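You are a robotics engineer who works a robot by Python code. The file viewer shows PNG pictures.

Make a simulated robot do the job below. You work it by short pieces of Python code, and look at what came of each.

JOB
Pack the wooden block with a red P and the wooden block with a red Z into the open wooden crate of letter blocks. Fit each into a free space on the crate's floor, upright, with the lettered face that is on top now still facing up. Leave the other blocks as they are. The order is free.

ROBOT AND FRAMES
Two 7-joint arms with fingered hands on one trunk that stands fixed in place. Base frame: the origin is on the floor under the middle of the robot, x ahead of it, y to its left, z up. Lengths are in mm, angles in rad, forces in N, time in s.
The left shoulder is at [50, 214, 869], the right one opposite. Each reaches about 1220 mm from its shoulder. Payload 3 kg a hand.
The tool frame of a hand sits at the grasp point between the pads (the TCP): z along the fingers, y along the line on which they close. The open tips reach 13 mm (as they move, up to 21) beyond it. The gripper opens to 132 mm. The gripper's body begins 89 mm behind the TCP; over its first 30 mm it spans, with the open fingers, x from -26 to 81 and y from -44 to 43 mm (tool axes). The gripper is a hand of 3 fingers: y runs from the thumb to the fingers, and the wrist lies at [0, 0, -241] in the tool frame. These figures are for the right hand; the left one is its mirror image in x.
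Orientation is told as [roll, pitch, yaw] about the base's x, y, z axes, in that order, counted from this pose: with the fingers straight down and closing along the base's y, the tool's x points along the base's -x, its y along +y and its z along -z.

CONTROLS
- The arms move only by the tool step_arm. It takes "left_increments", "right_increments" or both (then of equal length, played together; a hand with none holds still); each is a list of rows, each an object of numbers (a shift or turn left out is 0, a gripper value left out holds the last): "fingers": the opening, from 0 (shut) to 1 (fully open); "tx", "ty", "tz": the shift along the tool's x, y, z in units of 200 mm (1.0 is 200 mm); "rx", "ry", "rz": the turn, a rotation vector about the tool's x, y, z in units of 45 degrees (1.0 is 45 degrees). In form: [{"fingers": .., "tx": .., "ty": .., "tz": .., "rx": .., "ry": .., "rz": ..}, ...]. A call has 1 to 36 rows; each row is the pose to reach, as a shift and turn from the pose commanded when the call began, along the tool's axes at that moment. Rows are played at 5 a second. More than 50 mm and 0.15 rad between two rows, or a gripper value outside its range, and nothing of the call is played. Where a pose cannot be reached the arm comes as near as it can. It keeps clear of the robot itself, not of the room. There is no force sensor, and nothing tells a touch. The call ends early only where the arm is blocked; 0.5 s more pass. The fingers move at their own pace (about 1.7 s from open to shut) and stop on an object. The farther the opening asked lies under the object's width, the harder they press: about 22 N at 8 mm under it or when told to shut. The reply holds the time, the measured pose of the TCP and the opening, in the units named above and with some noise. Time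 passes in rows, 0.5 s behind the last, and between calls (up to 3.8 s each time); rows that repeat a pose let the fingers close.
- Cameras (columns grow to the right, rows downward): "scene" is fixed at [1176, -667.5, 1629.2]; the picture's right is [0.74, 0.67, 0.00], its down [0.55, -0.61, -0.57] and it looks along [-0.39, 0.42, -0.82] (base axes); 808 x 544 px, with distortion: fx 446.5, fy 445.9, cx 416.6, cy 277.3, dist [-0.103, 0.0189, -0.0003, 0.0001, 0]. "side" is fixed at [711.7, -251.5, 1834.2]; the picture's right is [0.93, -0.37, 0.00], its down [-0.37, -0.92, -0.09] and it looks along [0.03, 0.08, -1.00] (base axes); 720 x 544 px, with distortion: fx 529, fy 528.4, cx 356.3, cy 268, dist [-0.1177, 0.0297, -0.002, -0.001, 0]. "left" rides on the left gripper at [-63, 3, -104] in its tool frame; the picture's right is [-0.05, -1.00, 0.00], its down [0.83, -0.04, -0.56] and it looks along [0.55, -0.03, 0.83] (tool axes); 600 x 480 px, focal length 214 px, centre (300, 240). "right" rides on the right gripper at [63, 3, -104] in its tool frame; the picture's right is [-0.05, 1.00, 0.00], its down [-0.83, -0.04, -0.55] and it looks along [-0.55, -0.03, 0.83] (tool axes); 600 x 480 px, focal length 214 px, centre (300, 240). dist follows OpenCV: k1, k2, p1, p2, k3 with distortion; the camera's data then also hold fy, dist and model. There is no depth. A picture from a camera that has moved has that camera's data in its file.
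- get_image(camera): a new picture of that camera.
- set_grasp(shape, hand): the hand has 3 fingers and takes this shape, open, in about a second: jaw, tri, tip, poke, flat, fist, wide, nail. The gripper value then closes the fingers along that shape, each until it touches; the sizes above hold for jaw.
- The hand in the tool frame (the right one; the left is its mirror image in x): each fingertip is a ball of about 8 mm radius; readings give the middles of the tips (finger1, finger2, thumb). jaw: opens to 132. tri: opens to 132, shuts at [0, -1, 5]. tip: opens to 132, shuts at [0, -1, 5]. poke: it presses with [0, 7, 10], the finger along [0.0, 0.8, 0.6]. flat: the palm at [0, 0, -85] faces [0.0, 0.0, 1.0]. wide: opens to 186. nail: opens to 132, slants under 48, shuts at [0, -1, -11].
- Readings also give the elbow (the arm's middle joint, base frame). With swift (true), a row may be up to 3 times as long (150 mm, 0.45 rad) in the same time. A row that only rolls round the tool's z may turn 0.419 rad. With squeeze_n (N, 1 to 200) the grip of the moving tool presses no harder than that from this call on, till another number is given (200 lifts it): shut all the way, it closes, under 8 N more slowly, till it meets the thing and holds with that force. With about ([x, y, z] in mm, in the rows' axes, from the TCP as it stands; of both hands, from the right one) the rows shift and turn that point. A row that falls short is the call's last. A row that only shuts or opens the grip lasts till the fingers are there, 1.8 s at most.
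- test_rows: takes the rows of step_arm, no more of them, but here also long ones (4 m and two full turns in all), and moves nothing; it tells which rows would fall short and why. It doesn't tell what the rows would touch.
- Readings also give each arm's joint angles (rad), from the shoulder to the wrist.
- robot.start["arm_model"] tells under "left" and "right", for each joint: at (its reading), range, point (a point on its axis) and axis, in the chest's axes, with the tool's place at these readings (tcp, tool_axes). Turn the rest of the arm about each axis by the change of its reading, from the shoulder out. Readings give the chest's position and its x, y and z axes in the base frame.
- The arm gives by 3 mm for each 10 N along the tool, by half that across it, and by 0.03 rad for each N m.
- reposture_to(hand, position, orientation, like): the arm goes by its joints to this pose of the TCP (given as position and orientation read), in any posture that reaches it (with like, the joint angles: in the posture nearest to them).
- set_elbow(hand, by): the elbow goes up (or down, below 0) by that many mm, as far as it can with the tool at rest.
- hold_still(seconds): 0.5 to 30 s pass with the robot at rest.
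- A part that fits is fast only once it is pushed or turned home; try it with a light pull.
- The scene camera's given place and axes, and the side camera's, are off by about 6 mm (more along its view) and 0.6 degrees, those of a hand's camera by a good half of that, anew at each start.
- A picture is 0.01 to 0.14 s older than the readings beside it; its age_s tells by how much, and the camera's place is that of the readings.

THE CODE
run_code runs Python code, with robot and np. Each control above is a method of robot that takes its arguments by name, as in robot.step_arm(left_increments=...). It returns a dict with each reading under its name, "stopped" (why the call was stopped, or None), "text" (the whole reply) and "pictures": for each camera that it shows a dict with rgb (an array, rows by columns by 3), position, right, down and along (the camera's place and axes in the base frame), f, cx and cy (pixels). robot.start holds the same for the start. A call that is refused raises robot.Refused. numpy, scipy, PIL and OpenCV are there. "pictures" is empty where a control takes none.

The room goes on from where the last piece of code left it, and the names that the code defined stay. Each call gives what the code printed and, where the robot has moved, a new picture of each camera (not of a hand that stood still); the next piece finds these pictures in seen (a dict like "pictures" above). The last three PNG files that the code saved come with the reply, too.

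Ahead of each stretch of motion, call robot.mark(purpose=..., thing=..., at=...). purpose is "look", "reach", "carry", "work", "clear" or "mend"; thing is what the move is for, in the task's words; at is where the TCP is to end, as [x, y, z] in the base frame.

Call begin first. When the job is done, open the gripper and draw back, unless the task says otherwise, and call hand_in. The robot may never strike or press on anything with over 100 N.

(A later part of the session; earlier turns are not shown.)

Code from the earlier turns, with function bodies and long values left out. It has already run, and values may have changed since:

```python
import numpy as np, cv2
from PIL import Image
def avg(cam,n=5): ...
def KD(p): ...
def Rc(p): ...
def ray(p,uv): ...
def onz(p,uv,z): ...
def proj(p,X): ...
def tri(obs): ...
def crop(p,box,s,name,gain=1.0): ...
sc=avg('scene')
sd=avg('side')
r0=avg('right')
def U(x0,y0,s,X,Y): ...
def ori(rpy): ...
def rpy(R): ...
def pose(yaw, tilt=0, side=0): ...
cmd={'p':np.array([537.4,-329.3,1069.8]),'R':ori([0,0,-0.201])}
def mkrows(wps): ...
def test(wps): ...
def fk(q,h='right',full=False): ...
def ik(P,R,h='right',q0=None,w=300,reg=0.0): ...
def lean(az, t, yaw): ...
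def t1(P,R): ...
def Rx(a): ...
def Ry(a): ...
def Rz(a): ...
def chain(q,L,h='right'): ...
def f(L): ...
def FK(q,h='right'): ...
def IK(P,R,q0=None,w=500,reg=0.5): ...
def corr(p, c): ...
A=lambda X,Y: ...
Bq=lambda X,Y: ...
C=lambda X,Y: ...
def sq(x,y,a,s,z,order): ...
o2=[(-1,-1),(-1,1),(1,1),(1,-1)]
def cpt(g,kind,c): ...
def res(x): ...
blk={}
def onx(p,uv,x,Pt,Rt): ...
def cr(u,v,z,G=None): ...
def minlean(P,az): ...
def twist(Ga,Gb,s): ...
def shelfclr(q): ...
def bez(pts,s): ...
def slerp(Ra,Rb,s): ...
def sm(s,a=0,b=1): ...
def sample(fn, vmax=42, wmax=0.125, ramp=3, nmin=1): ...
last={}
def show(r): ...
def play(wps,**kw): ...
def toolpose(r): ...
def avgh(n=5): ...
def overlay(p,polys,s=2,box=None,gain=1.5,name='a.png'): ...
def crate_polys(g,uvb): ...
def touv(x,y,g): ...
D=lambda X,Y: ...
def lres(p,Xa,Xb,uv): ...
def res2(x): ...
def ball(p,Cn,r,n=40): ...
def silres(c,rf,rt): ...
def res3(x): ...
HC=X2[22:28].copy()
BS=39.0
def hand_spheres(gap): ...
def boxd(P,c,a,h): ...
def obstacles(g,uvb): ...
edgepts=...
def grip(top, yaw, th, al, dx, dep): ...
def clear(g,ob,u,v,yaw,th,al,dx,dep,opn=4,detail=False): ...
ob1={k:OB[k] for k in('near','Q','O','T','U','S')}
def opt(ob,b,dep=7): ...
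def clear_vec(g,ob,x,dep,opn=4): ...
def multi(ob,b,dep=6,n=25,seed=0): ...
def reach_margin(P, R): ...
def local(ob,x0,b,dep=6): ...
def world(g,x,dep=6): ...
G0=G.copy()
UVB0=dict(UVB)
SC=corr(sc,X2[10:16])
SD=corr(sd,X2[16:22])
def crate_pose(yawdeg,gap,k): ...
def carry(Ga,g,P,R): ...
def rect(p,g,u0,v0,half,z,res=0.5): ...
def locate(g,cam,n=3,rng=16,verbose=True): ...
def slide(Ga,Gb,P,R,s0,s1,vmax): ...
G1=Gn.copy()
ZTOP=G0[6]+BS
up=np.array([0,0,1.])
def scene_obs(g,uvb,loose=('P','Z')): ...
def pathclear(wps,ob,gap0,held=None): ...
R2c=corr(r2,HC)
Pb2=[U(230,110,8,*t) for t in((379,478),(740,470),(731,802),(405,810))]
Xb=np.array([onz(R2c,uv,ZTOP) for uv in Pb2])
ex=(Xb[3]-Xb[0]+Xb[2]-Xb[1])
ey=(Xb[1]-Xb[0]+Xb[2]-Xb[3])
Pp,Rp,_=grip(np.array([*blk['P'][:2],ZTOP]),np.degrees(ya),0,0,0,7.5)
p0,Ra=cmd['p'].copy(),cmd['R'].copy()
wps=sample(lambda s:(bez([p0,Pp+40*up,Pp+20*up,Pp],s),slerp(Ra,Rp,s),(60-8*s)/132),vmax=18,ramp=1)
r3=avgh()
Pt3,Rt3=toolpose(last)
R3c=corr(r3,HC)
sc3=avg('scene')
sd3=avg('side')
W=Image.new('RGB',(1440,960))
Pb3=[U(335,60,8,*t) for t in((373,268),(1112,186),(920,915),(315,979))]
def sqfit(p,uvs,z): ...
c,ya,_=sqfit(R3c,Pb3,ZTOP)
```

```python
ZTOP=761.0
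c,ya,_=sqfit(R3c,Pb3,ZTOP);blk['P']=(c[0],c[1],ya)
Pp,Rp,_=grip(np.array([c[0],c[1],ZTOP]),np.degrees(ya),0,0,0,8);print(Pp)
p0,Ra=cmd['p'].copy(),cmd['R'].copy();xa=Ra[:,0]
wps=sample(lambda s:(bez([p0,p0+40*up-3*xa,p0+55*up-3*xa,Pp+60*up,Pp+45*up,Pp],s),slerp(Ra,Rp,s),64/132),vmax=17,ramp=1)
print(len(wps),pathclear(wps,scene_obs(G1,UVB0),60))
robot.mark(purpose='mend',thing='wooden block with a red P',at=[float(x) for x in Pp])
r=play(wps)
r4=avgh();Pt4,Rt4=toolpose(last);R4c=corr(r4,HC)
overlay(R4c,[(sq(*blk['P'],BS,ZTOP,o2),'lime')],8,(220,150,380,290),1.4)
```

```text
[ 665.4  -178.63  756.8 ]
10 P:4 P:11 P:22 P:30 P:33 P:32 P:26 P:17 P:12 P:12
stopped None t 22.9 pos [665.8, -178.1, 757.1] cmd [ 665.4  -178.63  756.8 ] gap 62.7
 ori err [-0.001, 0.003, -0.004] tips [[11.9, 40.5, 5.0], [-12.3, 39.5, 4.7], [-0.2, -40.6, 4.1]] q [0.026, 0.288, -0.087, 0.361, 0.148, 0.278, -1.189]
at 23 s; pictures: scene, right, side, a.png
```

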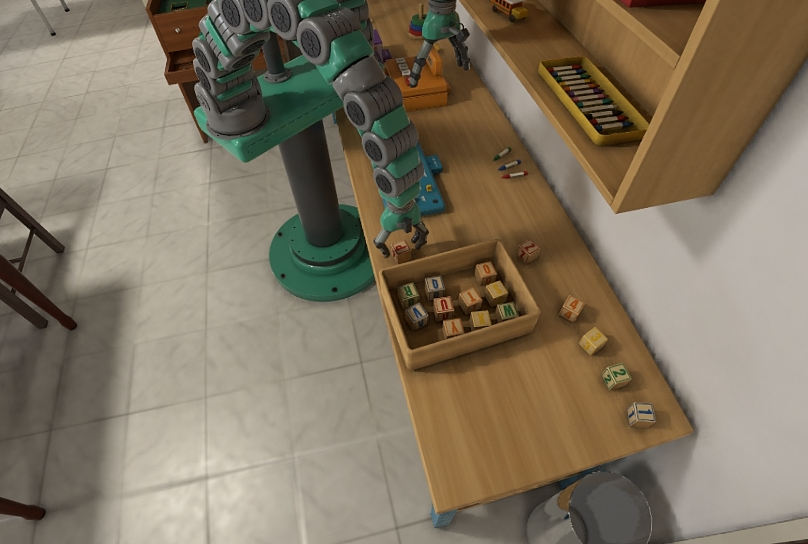

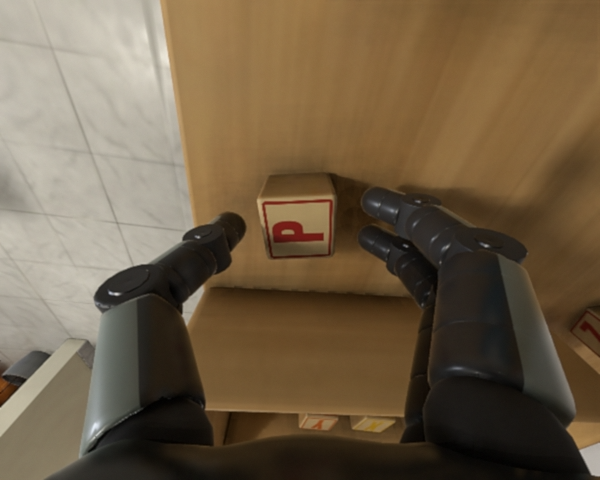

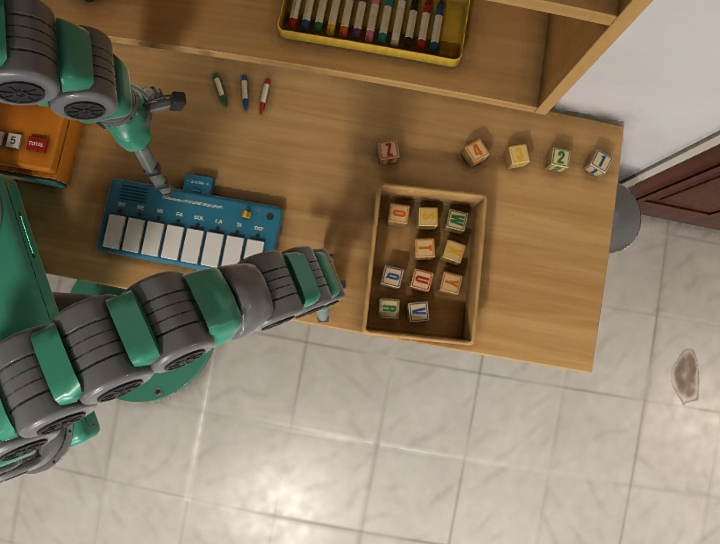

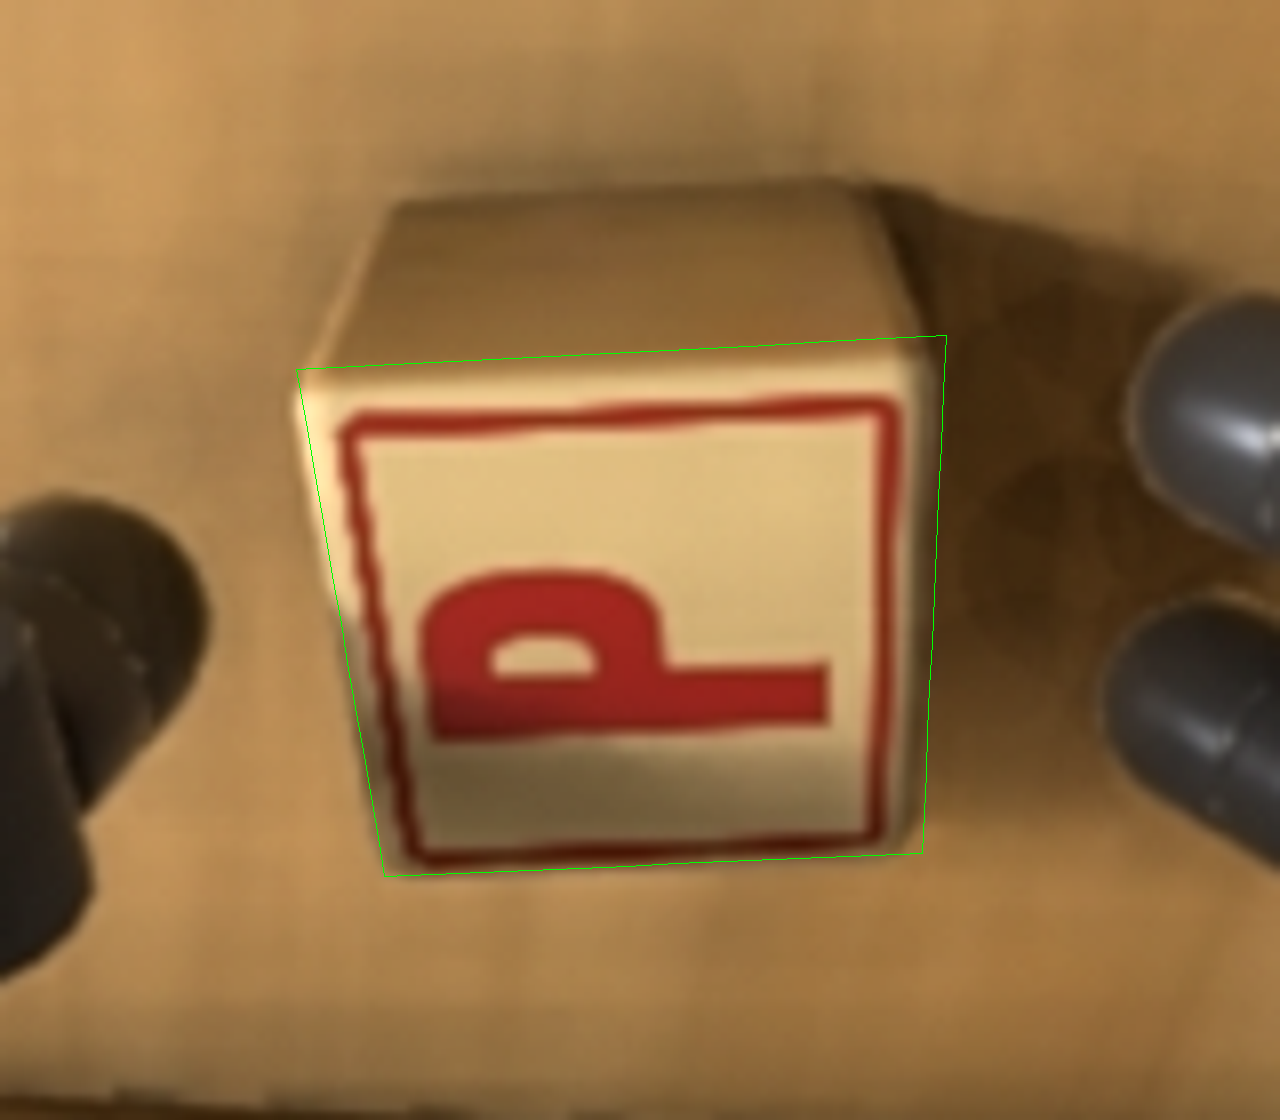

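```python
Pb4=[U(220,150,8,*t) for t in((346,425),(890,406),(876,836),(417,860))]
Tq=np.array([tri([(R3c,a),(R4c,b)])[0] for a,b in zip(Pb3,Pb4)]);print(Tq,Tq.mean(0))
ztop=Tq[:,2].mean();c,ya,sides=sqfit(R4c,Pb4,ztop);print(sides,np.degrees(ya),'in tool',Rt4.T@(c-Pt4))
dep=ztop-(Pt4[2]-4.1);print('tip depth',dep)
if 5.5<dep<11:
    robot.mark(purpose='reach',thing='wooden block with a red P',at=[float(x) for x in cmd['p']])
    r=play([(cmd['p'],cmd['R'],0.0)],squeeze_n=12)
    r5=avgh();Pt5,Rt5=toolpose(last);R5c=corr(r5,HC)
    overlay(R5c,[(sq(c[0],c[1],ya,BS,ztop,o2),'lime')],8,(220,150,380,290),1.4)
```

```text
[[ 643.32 -188.98  762.53]
 [ 655.63 -158.6   762.86]
 [ 686.12 -170.39  762.79]
 [ 674.7  -201.11  762.18]] [ 664.94 -179.77  762.59]
[32.81 32.4  32.57 33.33] -21.427744762556813 in tool [-0.09 -1.65 -5.49]
tip depth 9.5900025510241
stopped None t 24.8 pos [665.7, -178.2, 757.2] cmd [ 665.4  -178.63  756.8 ] gap 36.3
 ori err [-0.002, 0.001, -0.004] tips [[12.0, 26.3, 5.4], [-12.3, 25.3, 5.0], [0.3, -26.9, 3.2]] q [0.026, 0.288, -0.087, 0.361, 0.148, 0.278, -1.189]
at 25 s; pictures: scene, right, side, a.png
```

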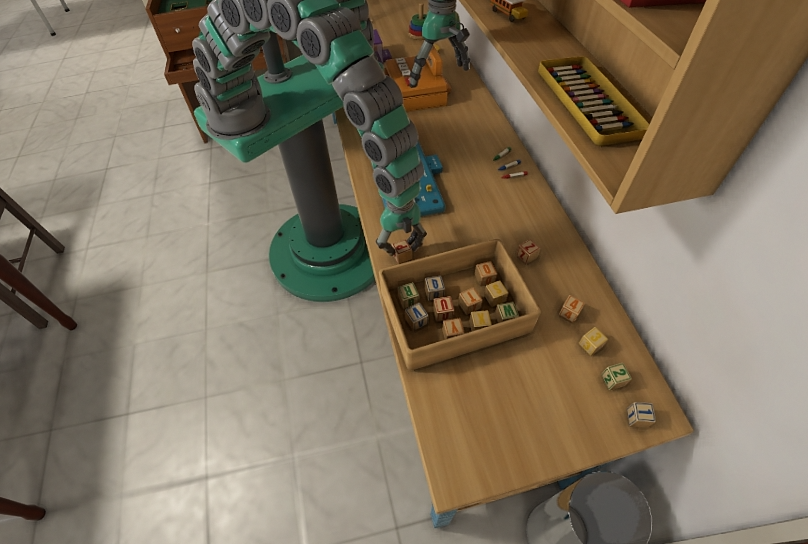

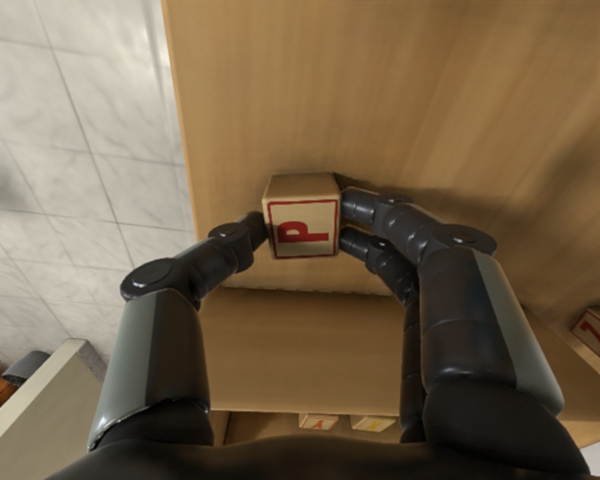

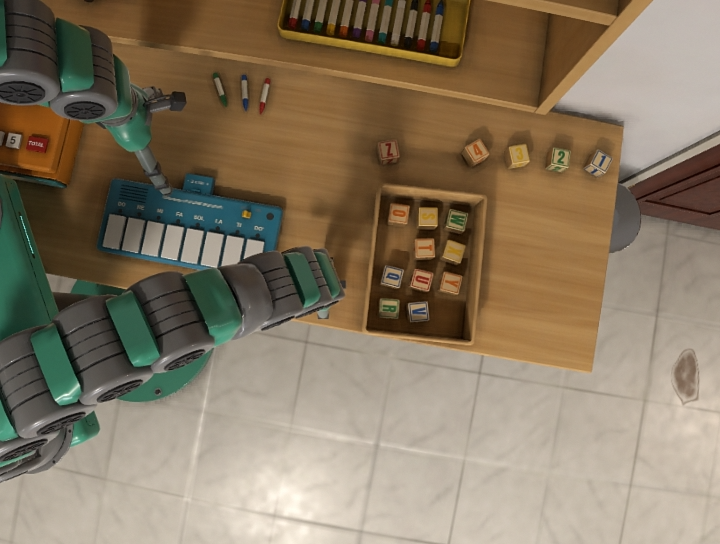

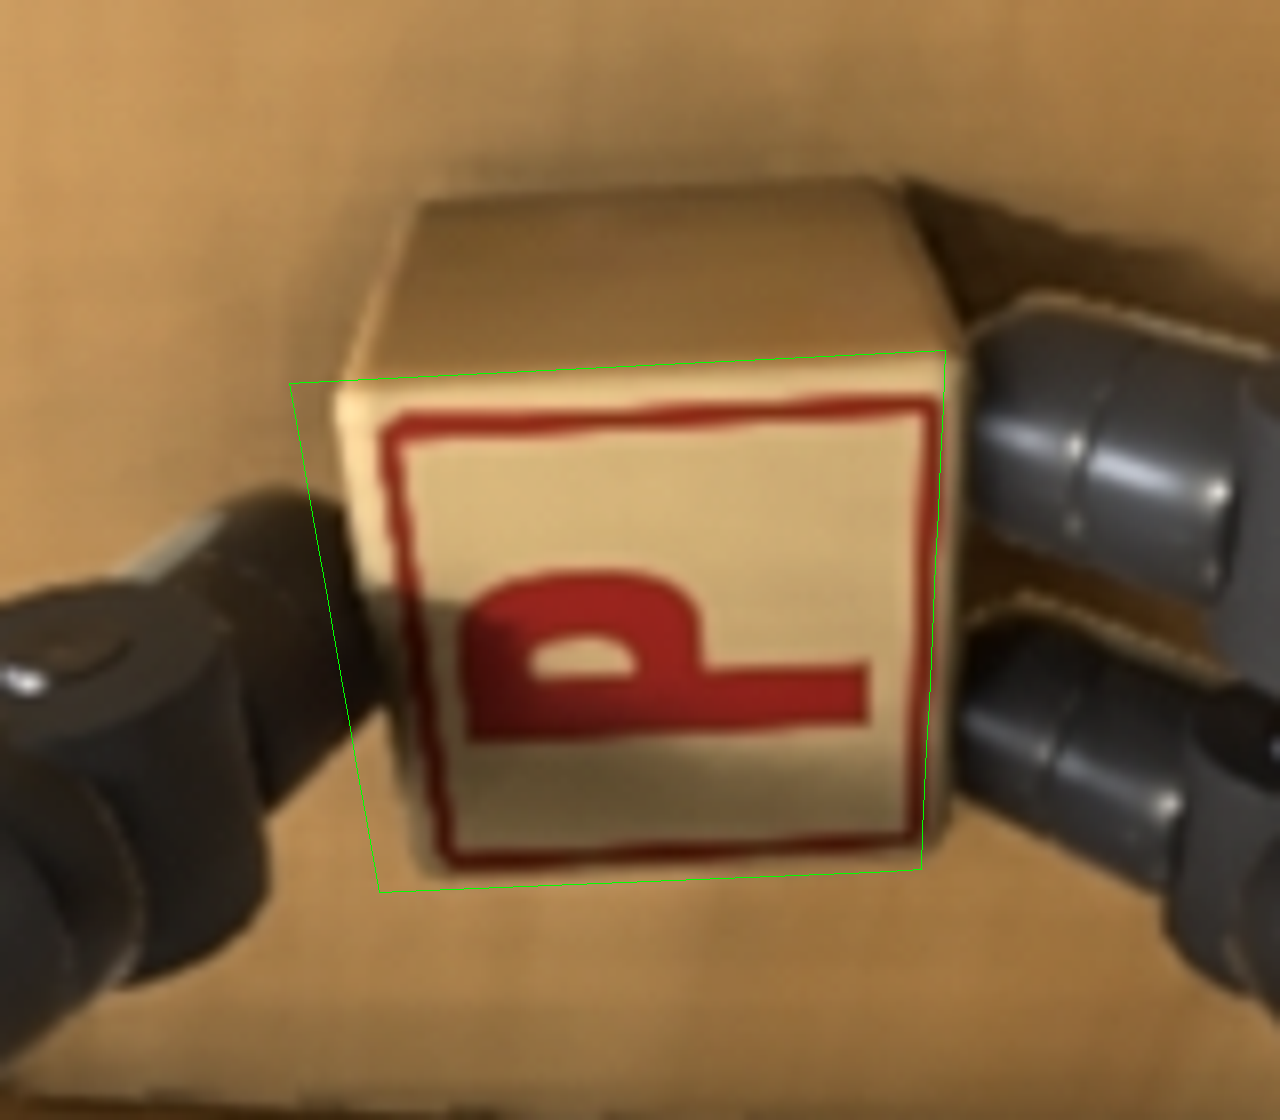

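```python
Pb5=[U(220,150,8,*t) for t in((388,428),(930,407),(915,835),(453,861))]
c5,ya5,sides=sqfit(R5c,Pb5,ztop);topT=Rt5.T@(c5-Pt5);print(topT,np.degrees(ya5-rpy(Rt5)[2]),sides)
zgraspP=cmd['p'][2]
heldP=np.vstack([edgepts+topT+[0,0,d] for d in(0,19,38.5)])
G1[6:9]=G0[6:9]+2.5
c,x1=local(ob1,[168,51,31,0,0,0],[(155,197),(22,64),(10,45),(0,.01),(0,.01),(0,.01)],dep=9.5);print(c,x1)
P1,R1_,_=world(G1,x1,9.5);print(P1)
P1pre=P1+58*up
p0,Ra=cmd['p'].copy(),cmd['R'].copy()
wps=sample(lambda s:(bez([p0,p0+95*up,p0+150*up,P1pre+[-90,0,75],P1pre+[-10,0,75],P1pre+45*up,P1pre],s),slerp(Ra,R1_,sm(s,.15,.85)),None),vmax=28,ramp=2)
print(len(wps),pathclear(wps,obstacles(G1,UVB0),38,heldP));tt=test(wps);print(tt);print(np.array([w[0] for w in wps]))
```

```text
[-0.4   0.92 -5.39] 0.4115085704088465 [32.74 32.31 32.8  33.27]
4.537603165509118 [167.52  52.59  32.72   0.     0.     0.  ]
[ 838.52 -162.71  765.48]
14 near:63 near:63 near:62 near:59 near:52 near:46 near:43 near:45 near:44 near:38 near:28 near:23 near:24 T:20
every row is in reach
right fingertips at the last pose, as now bent (base frame): [[824.0, -138.0, 818.0], [848.0, -136.0, 818.0], [840.0, -189.0, 819.0]]
[[ 665.41 -178.63  765.43]
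 [ 665.57 -178.6   782.7 ]
 [ 666.92 -178.36  808.55]
 [ 671.31 -177.64  834.03]
 [ 681.62 -176.07  857.61]
 [ 699.78 -173.59  875.65]
 [ 723.27 -170.78  885.92]
 [ 748.68 -168.17  889.87]
 [ 774.43 -165.95  888.96]
 [ 799.57 -164.22  883.23]
 [ 822.04 -163.11  870.71]
 [ 835.69 -162.73  849.14]
 [ 838.32 -162.71  832.11]
 [ 838.52 -162.71  823.48]]
at 25 s; pictures: scene, side
```

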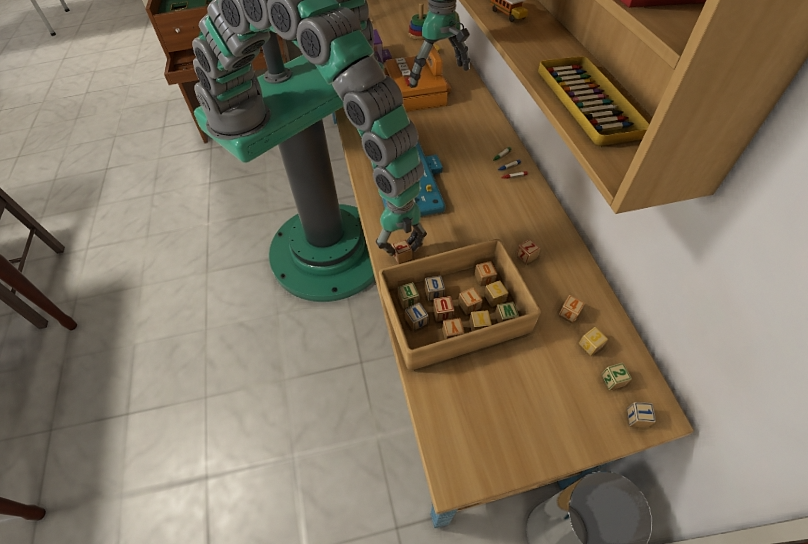

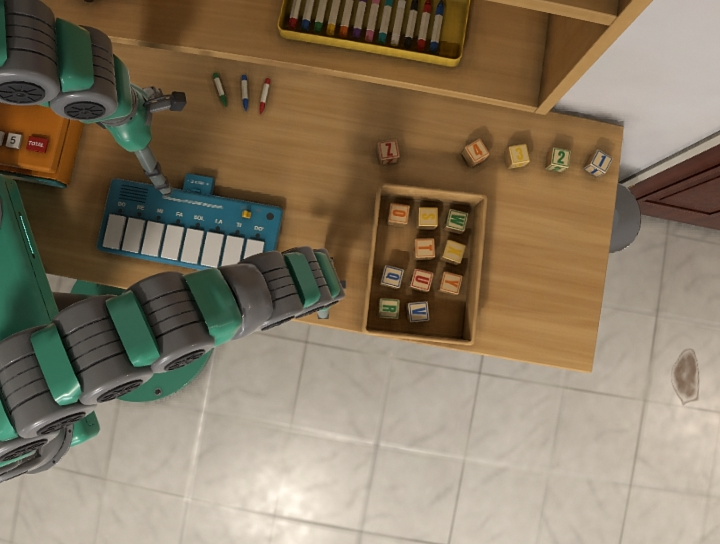

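```python
robot.mark(purpose='carry',thing='wooden block with a red P',at=[float(x) for x in P1])
r=play(wps)
r6=avgh();Pt6,Rt6=toolpose(last);R6c=corr(r6,HC)
hp=[(Pt6+np.array([topT+[i*19,j*19,0] for i,j in o2])@Rt6.T,'red')]
overlay(R6c,crate_polys(G1,UVB0)+hp,4,(130,80,470,380),1.6)
crop(r6,(130,80,470,380),4,'b.png',1.6)
```

```text
stopped None t 28.0 pos [839.2, -163.6, 822.9] cmd [ 838.52 -162.71  823.48] gap 36.2
 ori err [0.003, 0.003, -0.003] tips [[12.0, 26.3, 5.4], [-12.3, 25.3, 5.0], [0.3, -26.9, 3.2]] q [0.047, 0.464, -0.073, 0.01, 0.028, 0.569, -1.541]
at 28 s; pictures: scene, right, side, a.png, b.png
```

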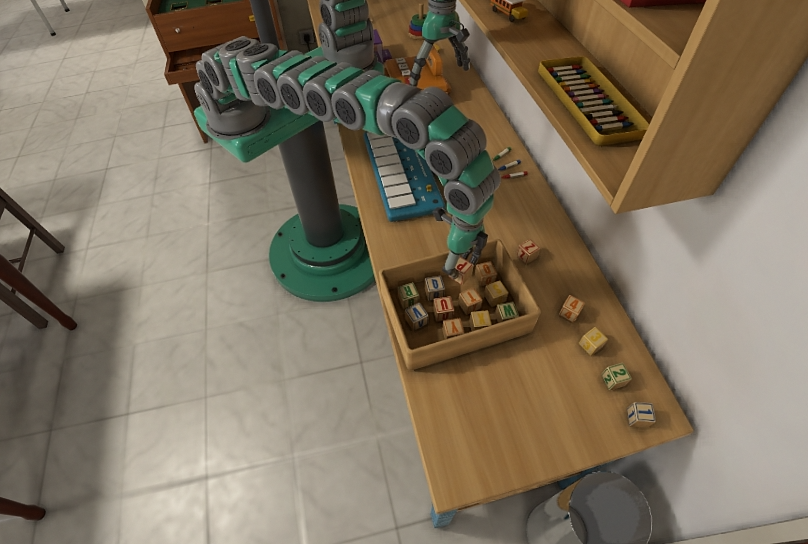

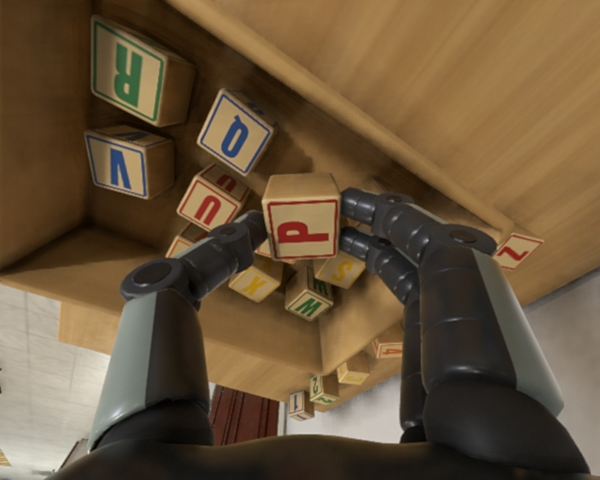

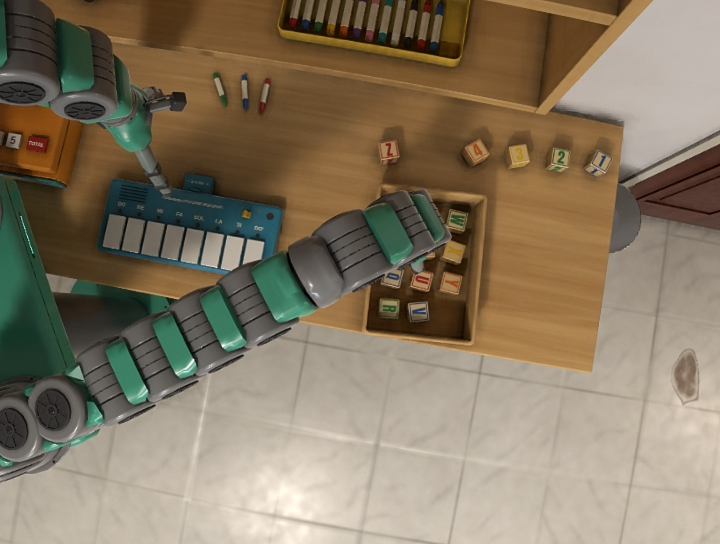

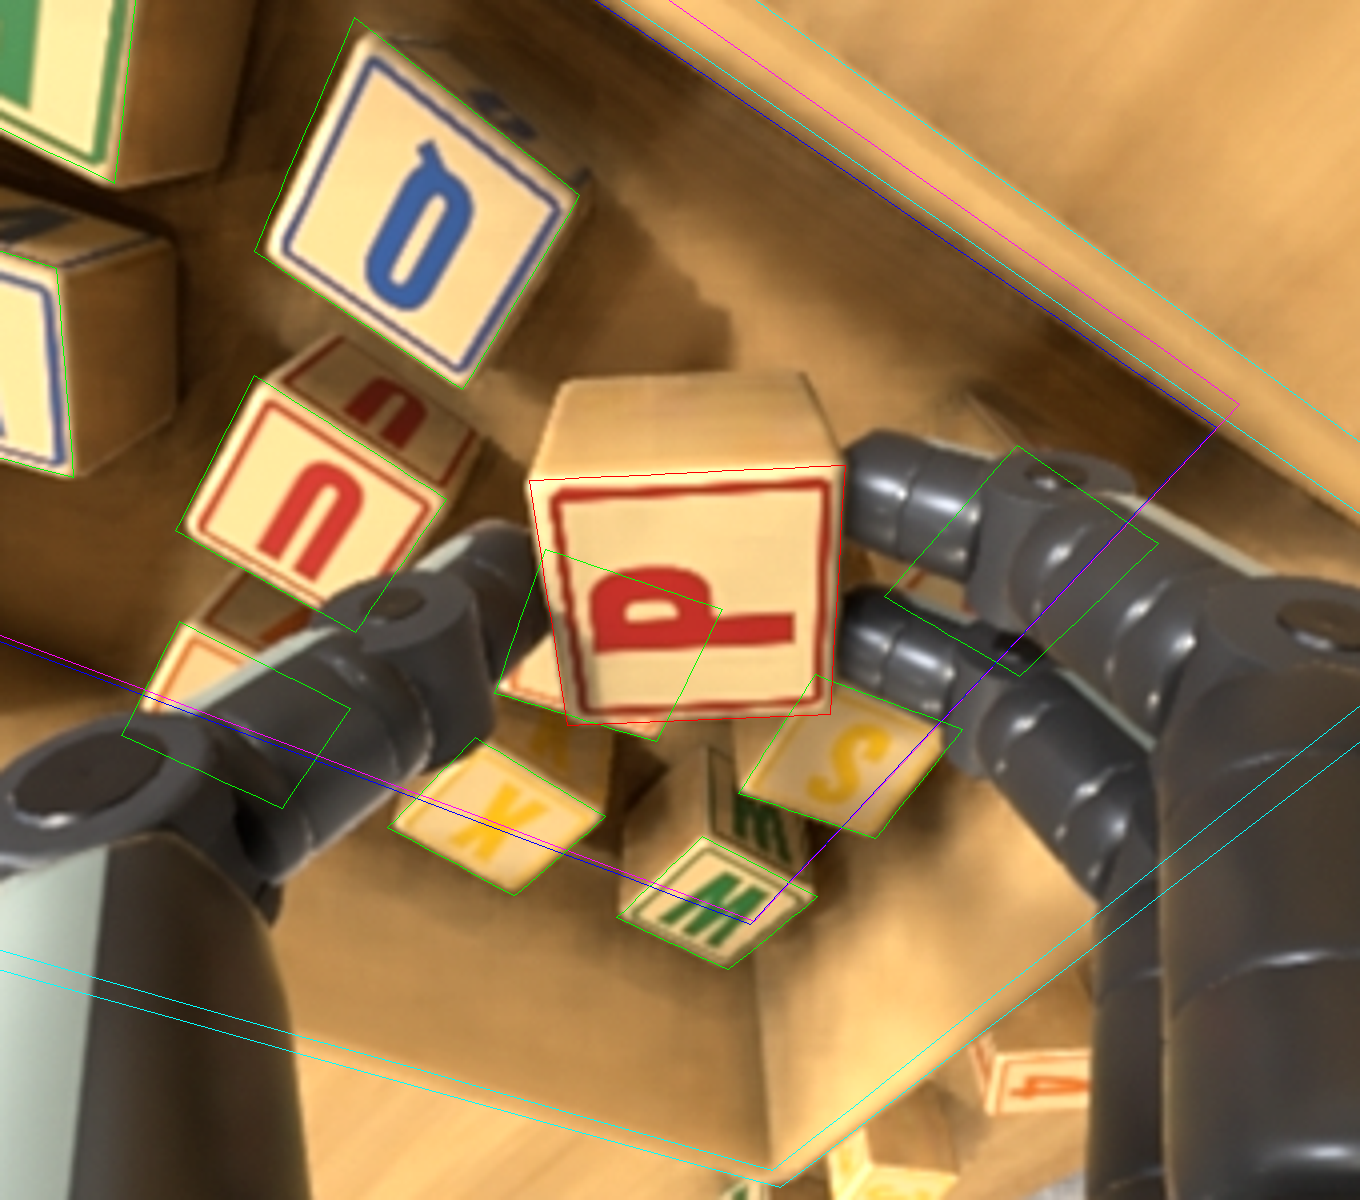

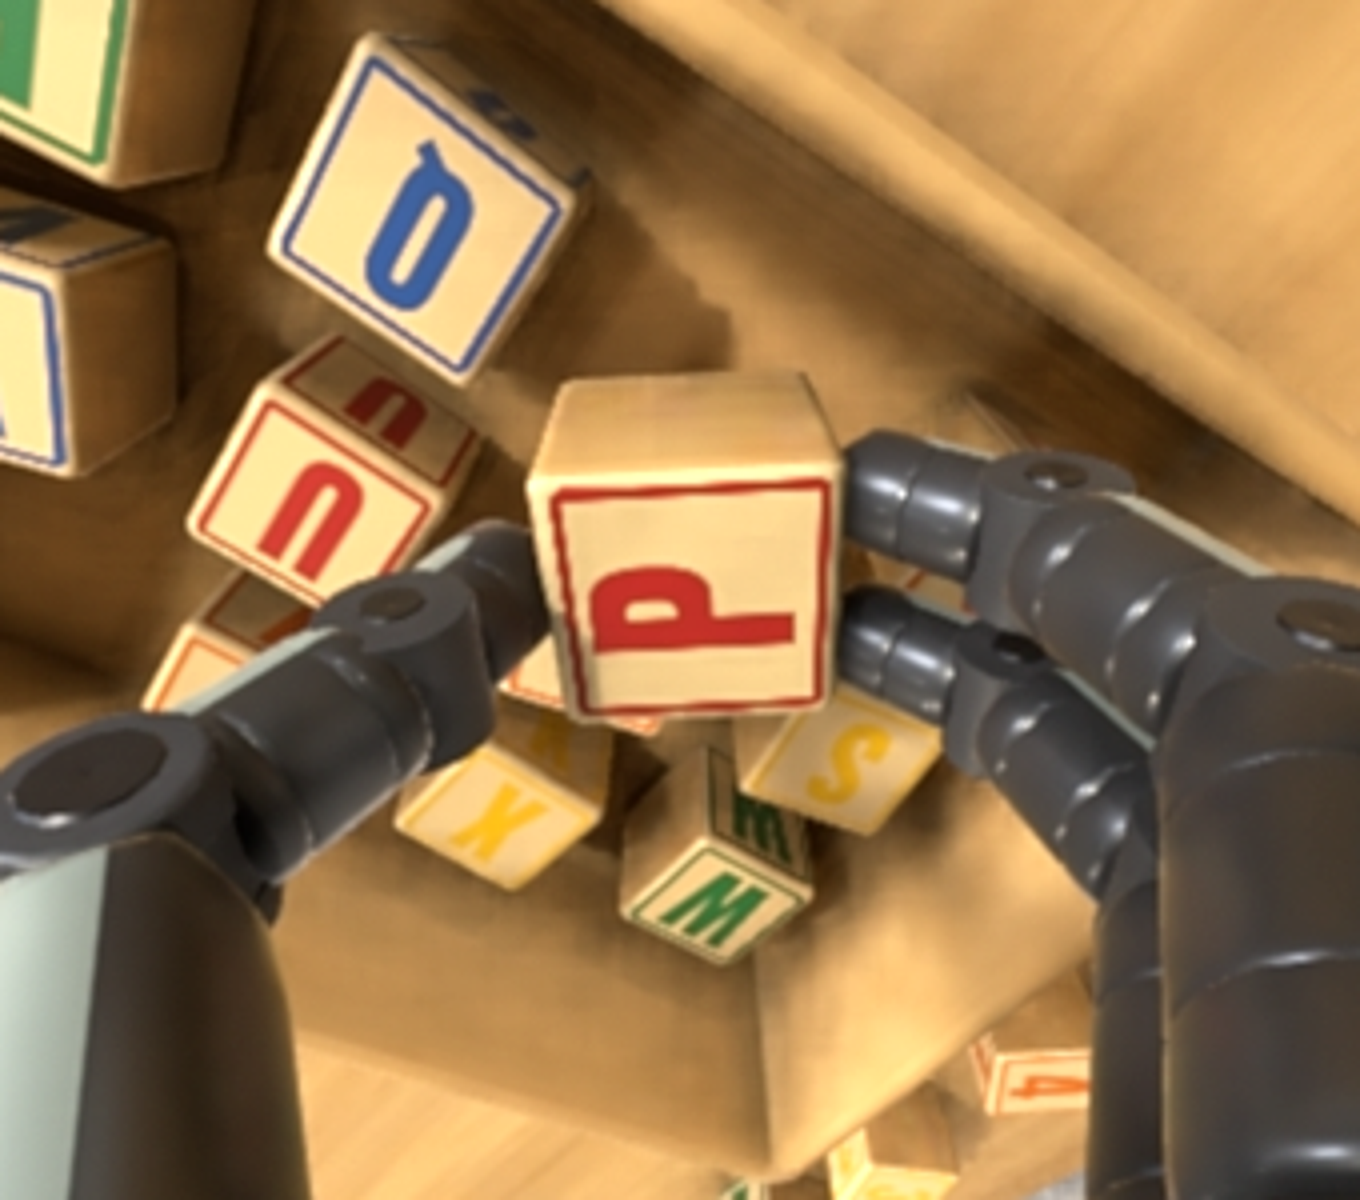

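```python
E4=lambda X,Y:U(130,80,4,X,Y)
Qb=[E4(374,58),E4(562,210),E4(462,372),E4(284,246)]
Wb=[E4(707,849),E4(803,899),E4(720,957),E4(632,912)]
from scipy.optimize import brentq
for nm,b in(('Q',Qb),('W',Wb)):
    z=brentq(lambda z:sqfit(R6c,b,z)[2].mean()-32.78,740,800);c,ya,sd_=sqfit(R6c,b,z);print(nm,z,np.array(touv(c[0],c[1],G1)),UVB0[nm][:2],sd_)
crop(r6,(70,0,210,210),6,'b.png',1.6)
```

```text
Q 772.2574584557759 [112.07  41.4 ] (np.float64(110.60266170809571), np.float64(41.566122827023236)) [33.09 32.46 33.34 32.22]
W 767.9265294904448 [241.78 164.39] (np.float64(240.27222433240024), np.float64(161.68435914163229)) [33.33 33.52 32.06 32.21]
at 28 s; pictures: b.png
```

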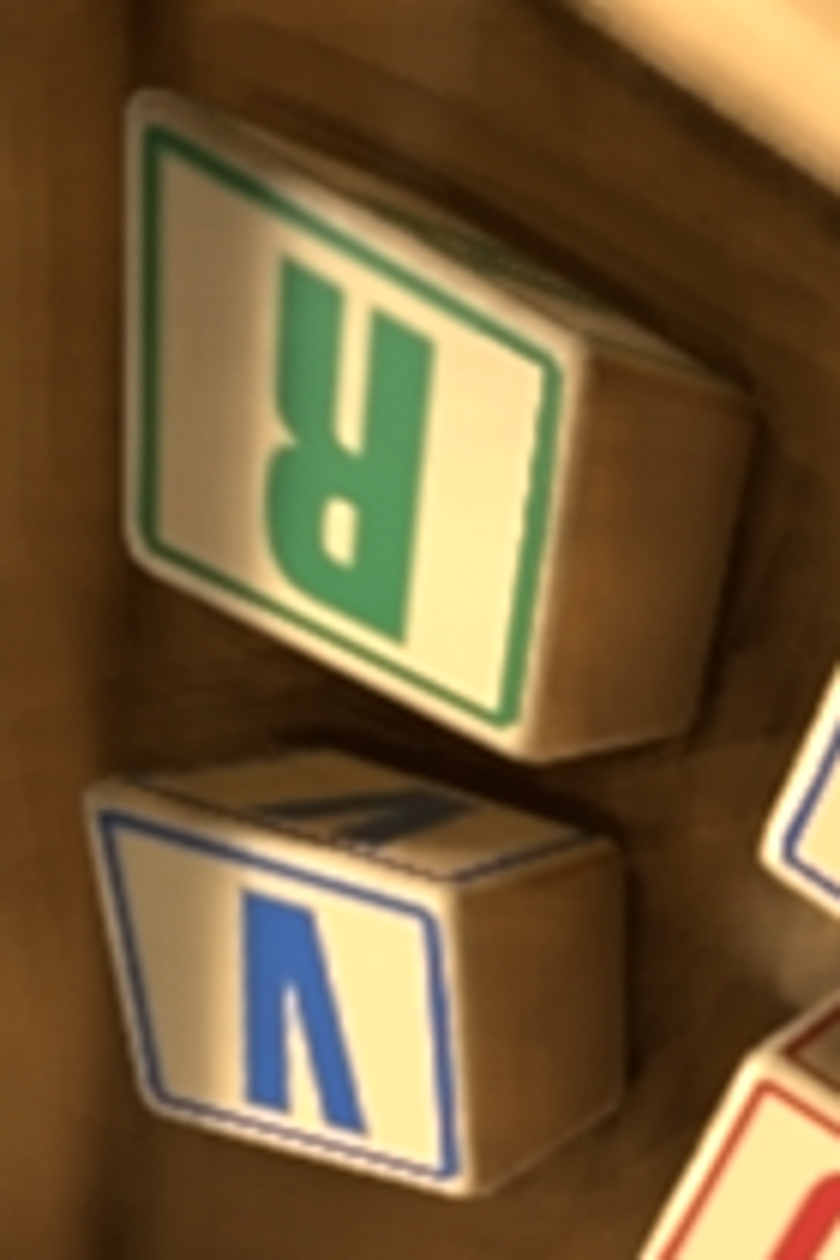

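```python
u1=Rz(G1[2])[:,0];v1=-Rz(G1[2])[:,1]
P1=np.r_[P1[:2],765.0]+0.8*u1+0.5*v1+[-0.4,0.5,0]
p0=cmd['p'].copy()
wps=[(p0+(P1-p0)*s,R1_,None) for s in(0.15,0.4,0.65,0.83,0.94,1.0)]
robot.mark(purpose='carry',thing='wooden block with a red P',at=[float(x) for x in P1])
r=play(wps)
r7=avgh();Pt7,Rt7=toolpose(last);R7c=corr(r7,HC)
hp=[(Pt7+np.array([topT+[i*19,j*19,0] for i,j in o2])@Rt7.T,'red')]
overlay(R7c,crate_polys(G1,UVB0)+hp,4,(130,80,470,380),1.8)
```

```text
stopped None t 29.6 pos [838.0, -162.3, 765.0] cmd [ 838.94 -161.74  765.  ] gap 36.2
 ori err [0.003, 0.001, -0.003] tips [[12.0, 26.3, 5.4], [-12.3, 25.3, 5.0], [0.3, -26.9, 3.2]] q [0.054, 0.476, -0.08, 0.038, 0.024, 0.52, -1.538]
at 30 s; pictures: scene, right, side, a.png
```

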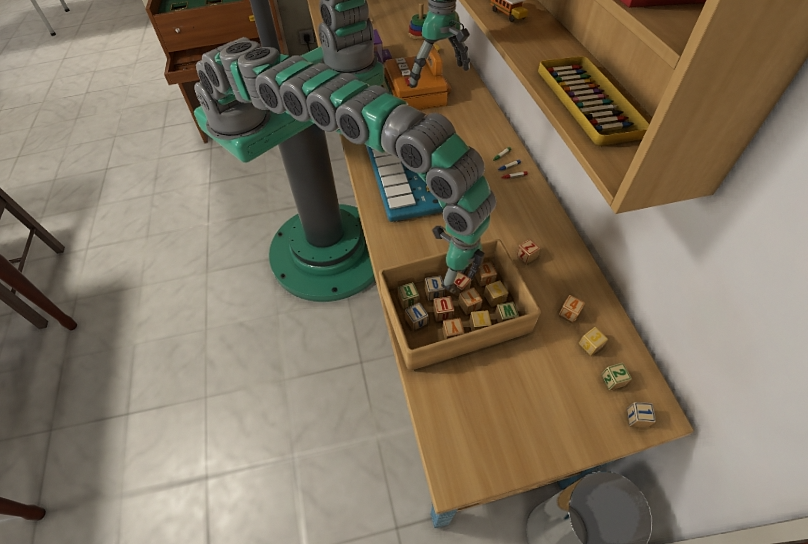

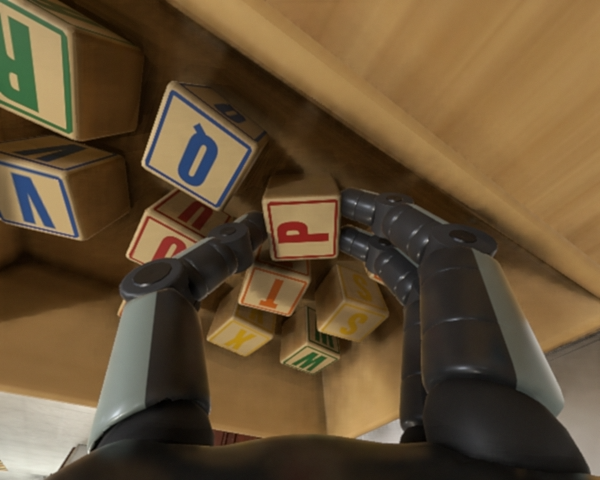

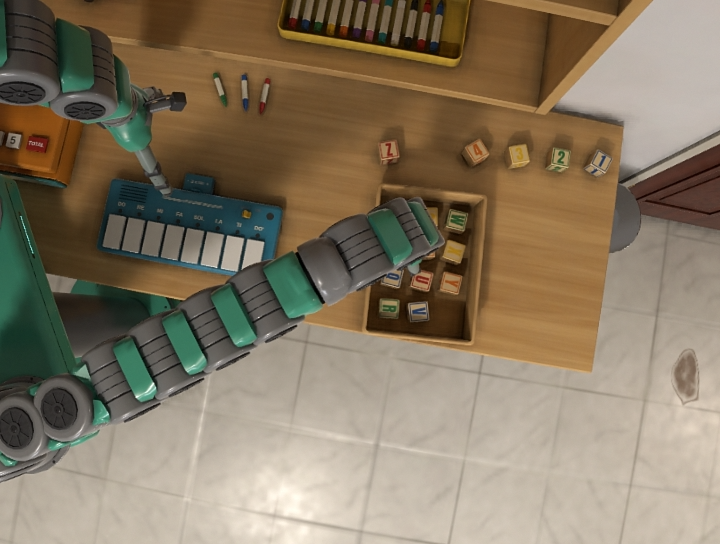

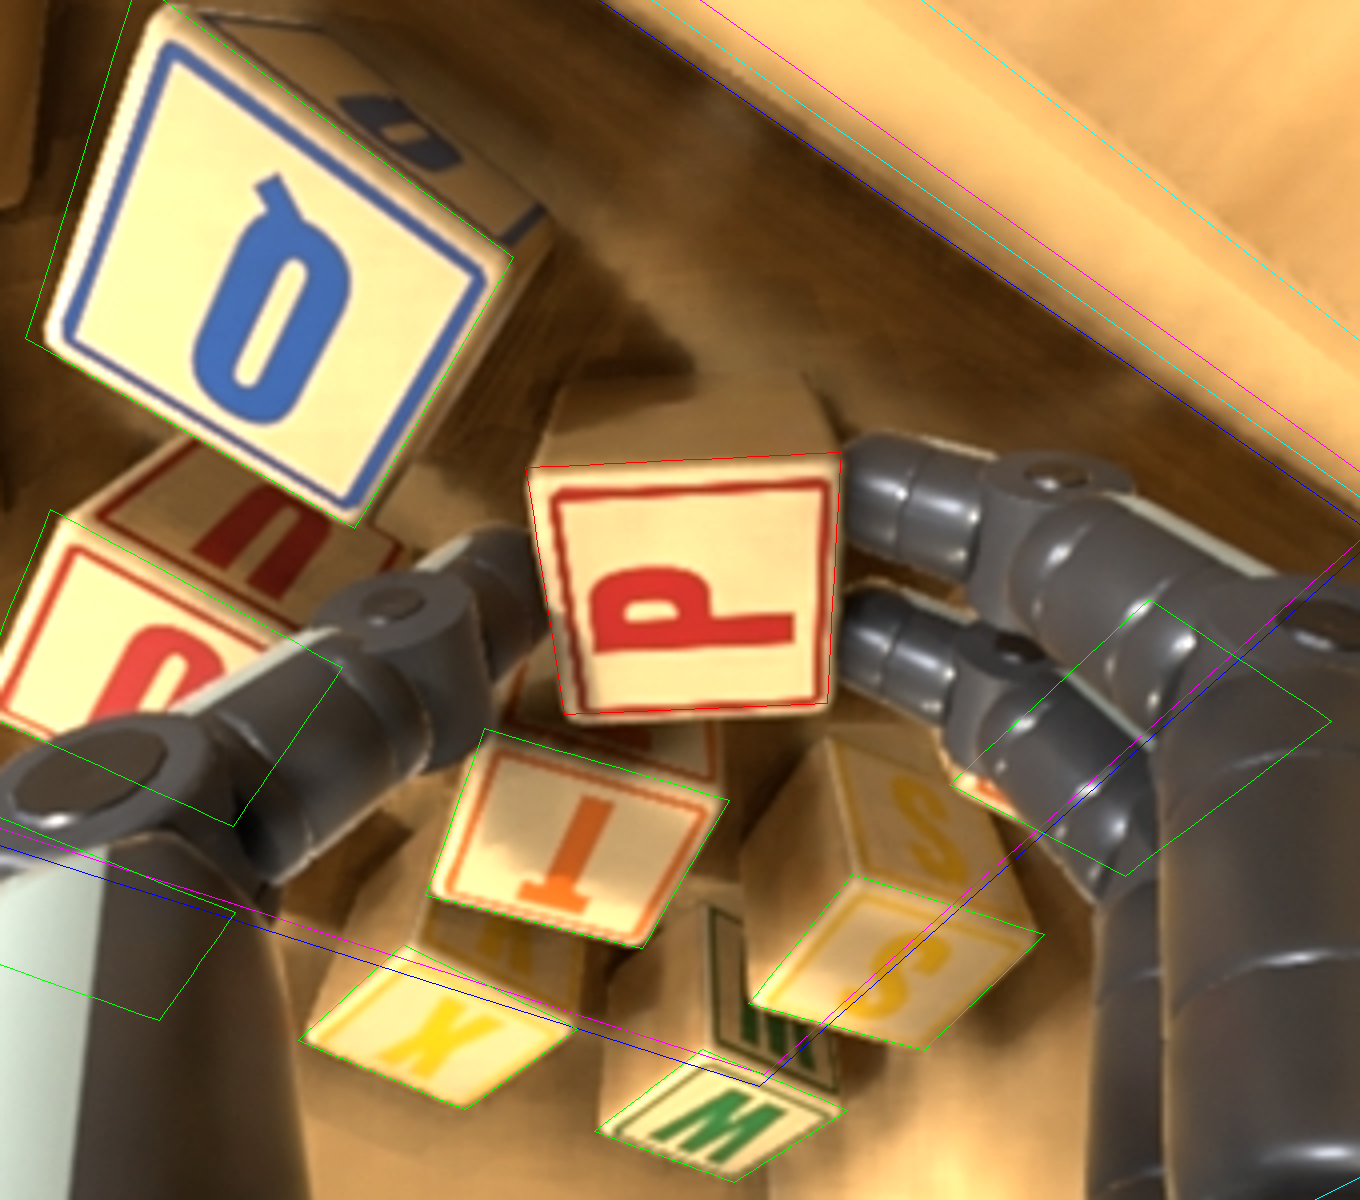

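```python
Qb7=[E4(172,48),E4(484,277),E4(350,505),E4(68,335)]
Tq=np.array([tri([(R6c,a),(R7c,b)])[0] for a,b in zip(Qb,Qb7)]);print(Tq,'P top',Pt7+Rt7@topT)
print(brentq(lambda z:sqfit(R7c,Qb7,z)[2].mean()-32.78,740,800))
ptop=Pt7+Rt7@topT
UVB1=dict(UVB0);UVB1['P']=(*touv(ptop[0],ptop[1],G1),rpy(Rt7)[2]-G1[2])
# Z from the earlier hand view
overlay(R6c,[(sq(*blk['Z'],BS,762.6,o2),'lime')],10,(485,220,555,280),1.6,'a.png')
print('shelf',tri([(SC,(617,212)),(SD,(541,113))]))
for uv in [(541,113),(400,85),(300,68),(200,52)]: print(uv,onz(SD,uv,1110))
crop(sc,(440,0,740,230),4,'b.png',1.2)
```

```text
[[ 779.59 -210.35  773.04]
 [ 799.   -184.02  772.15]
 [ 825.44 -203.18  771.8 ]
 [ 805.46 -229.5   772.7 ]] P top [ 838.34 -161.37  770.39]
771.8370948167708
shelf (array([1067.72,  -83.22, 1101.68]), [1.5, 1.5])
(541, 113) [1062.25  -86.09 1110.  ]
(400, 85) [ 888.97   27.94 1110.  ]
(300, 68) [ 765.84  107.16 1110.  ]
(200, 52) [ 639.77  189.17 1110.  ]
at 30 s; pictures: a.png, b.png
```

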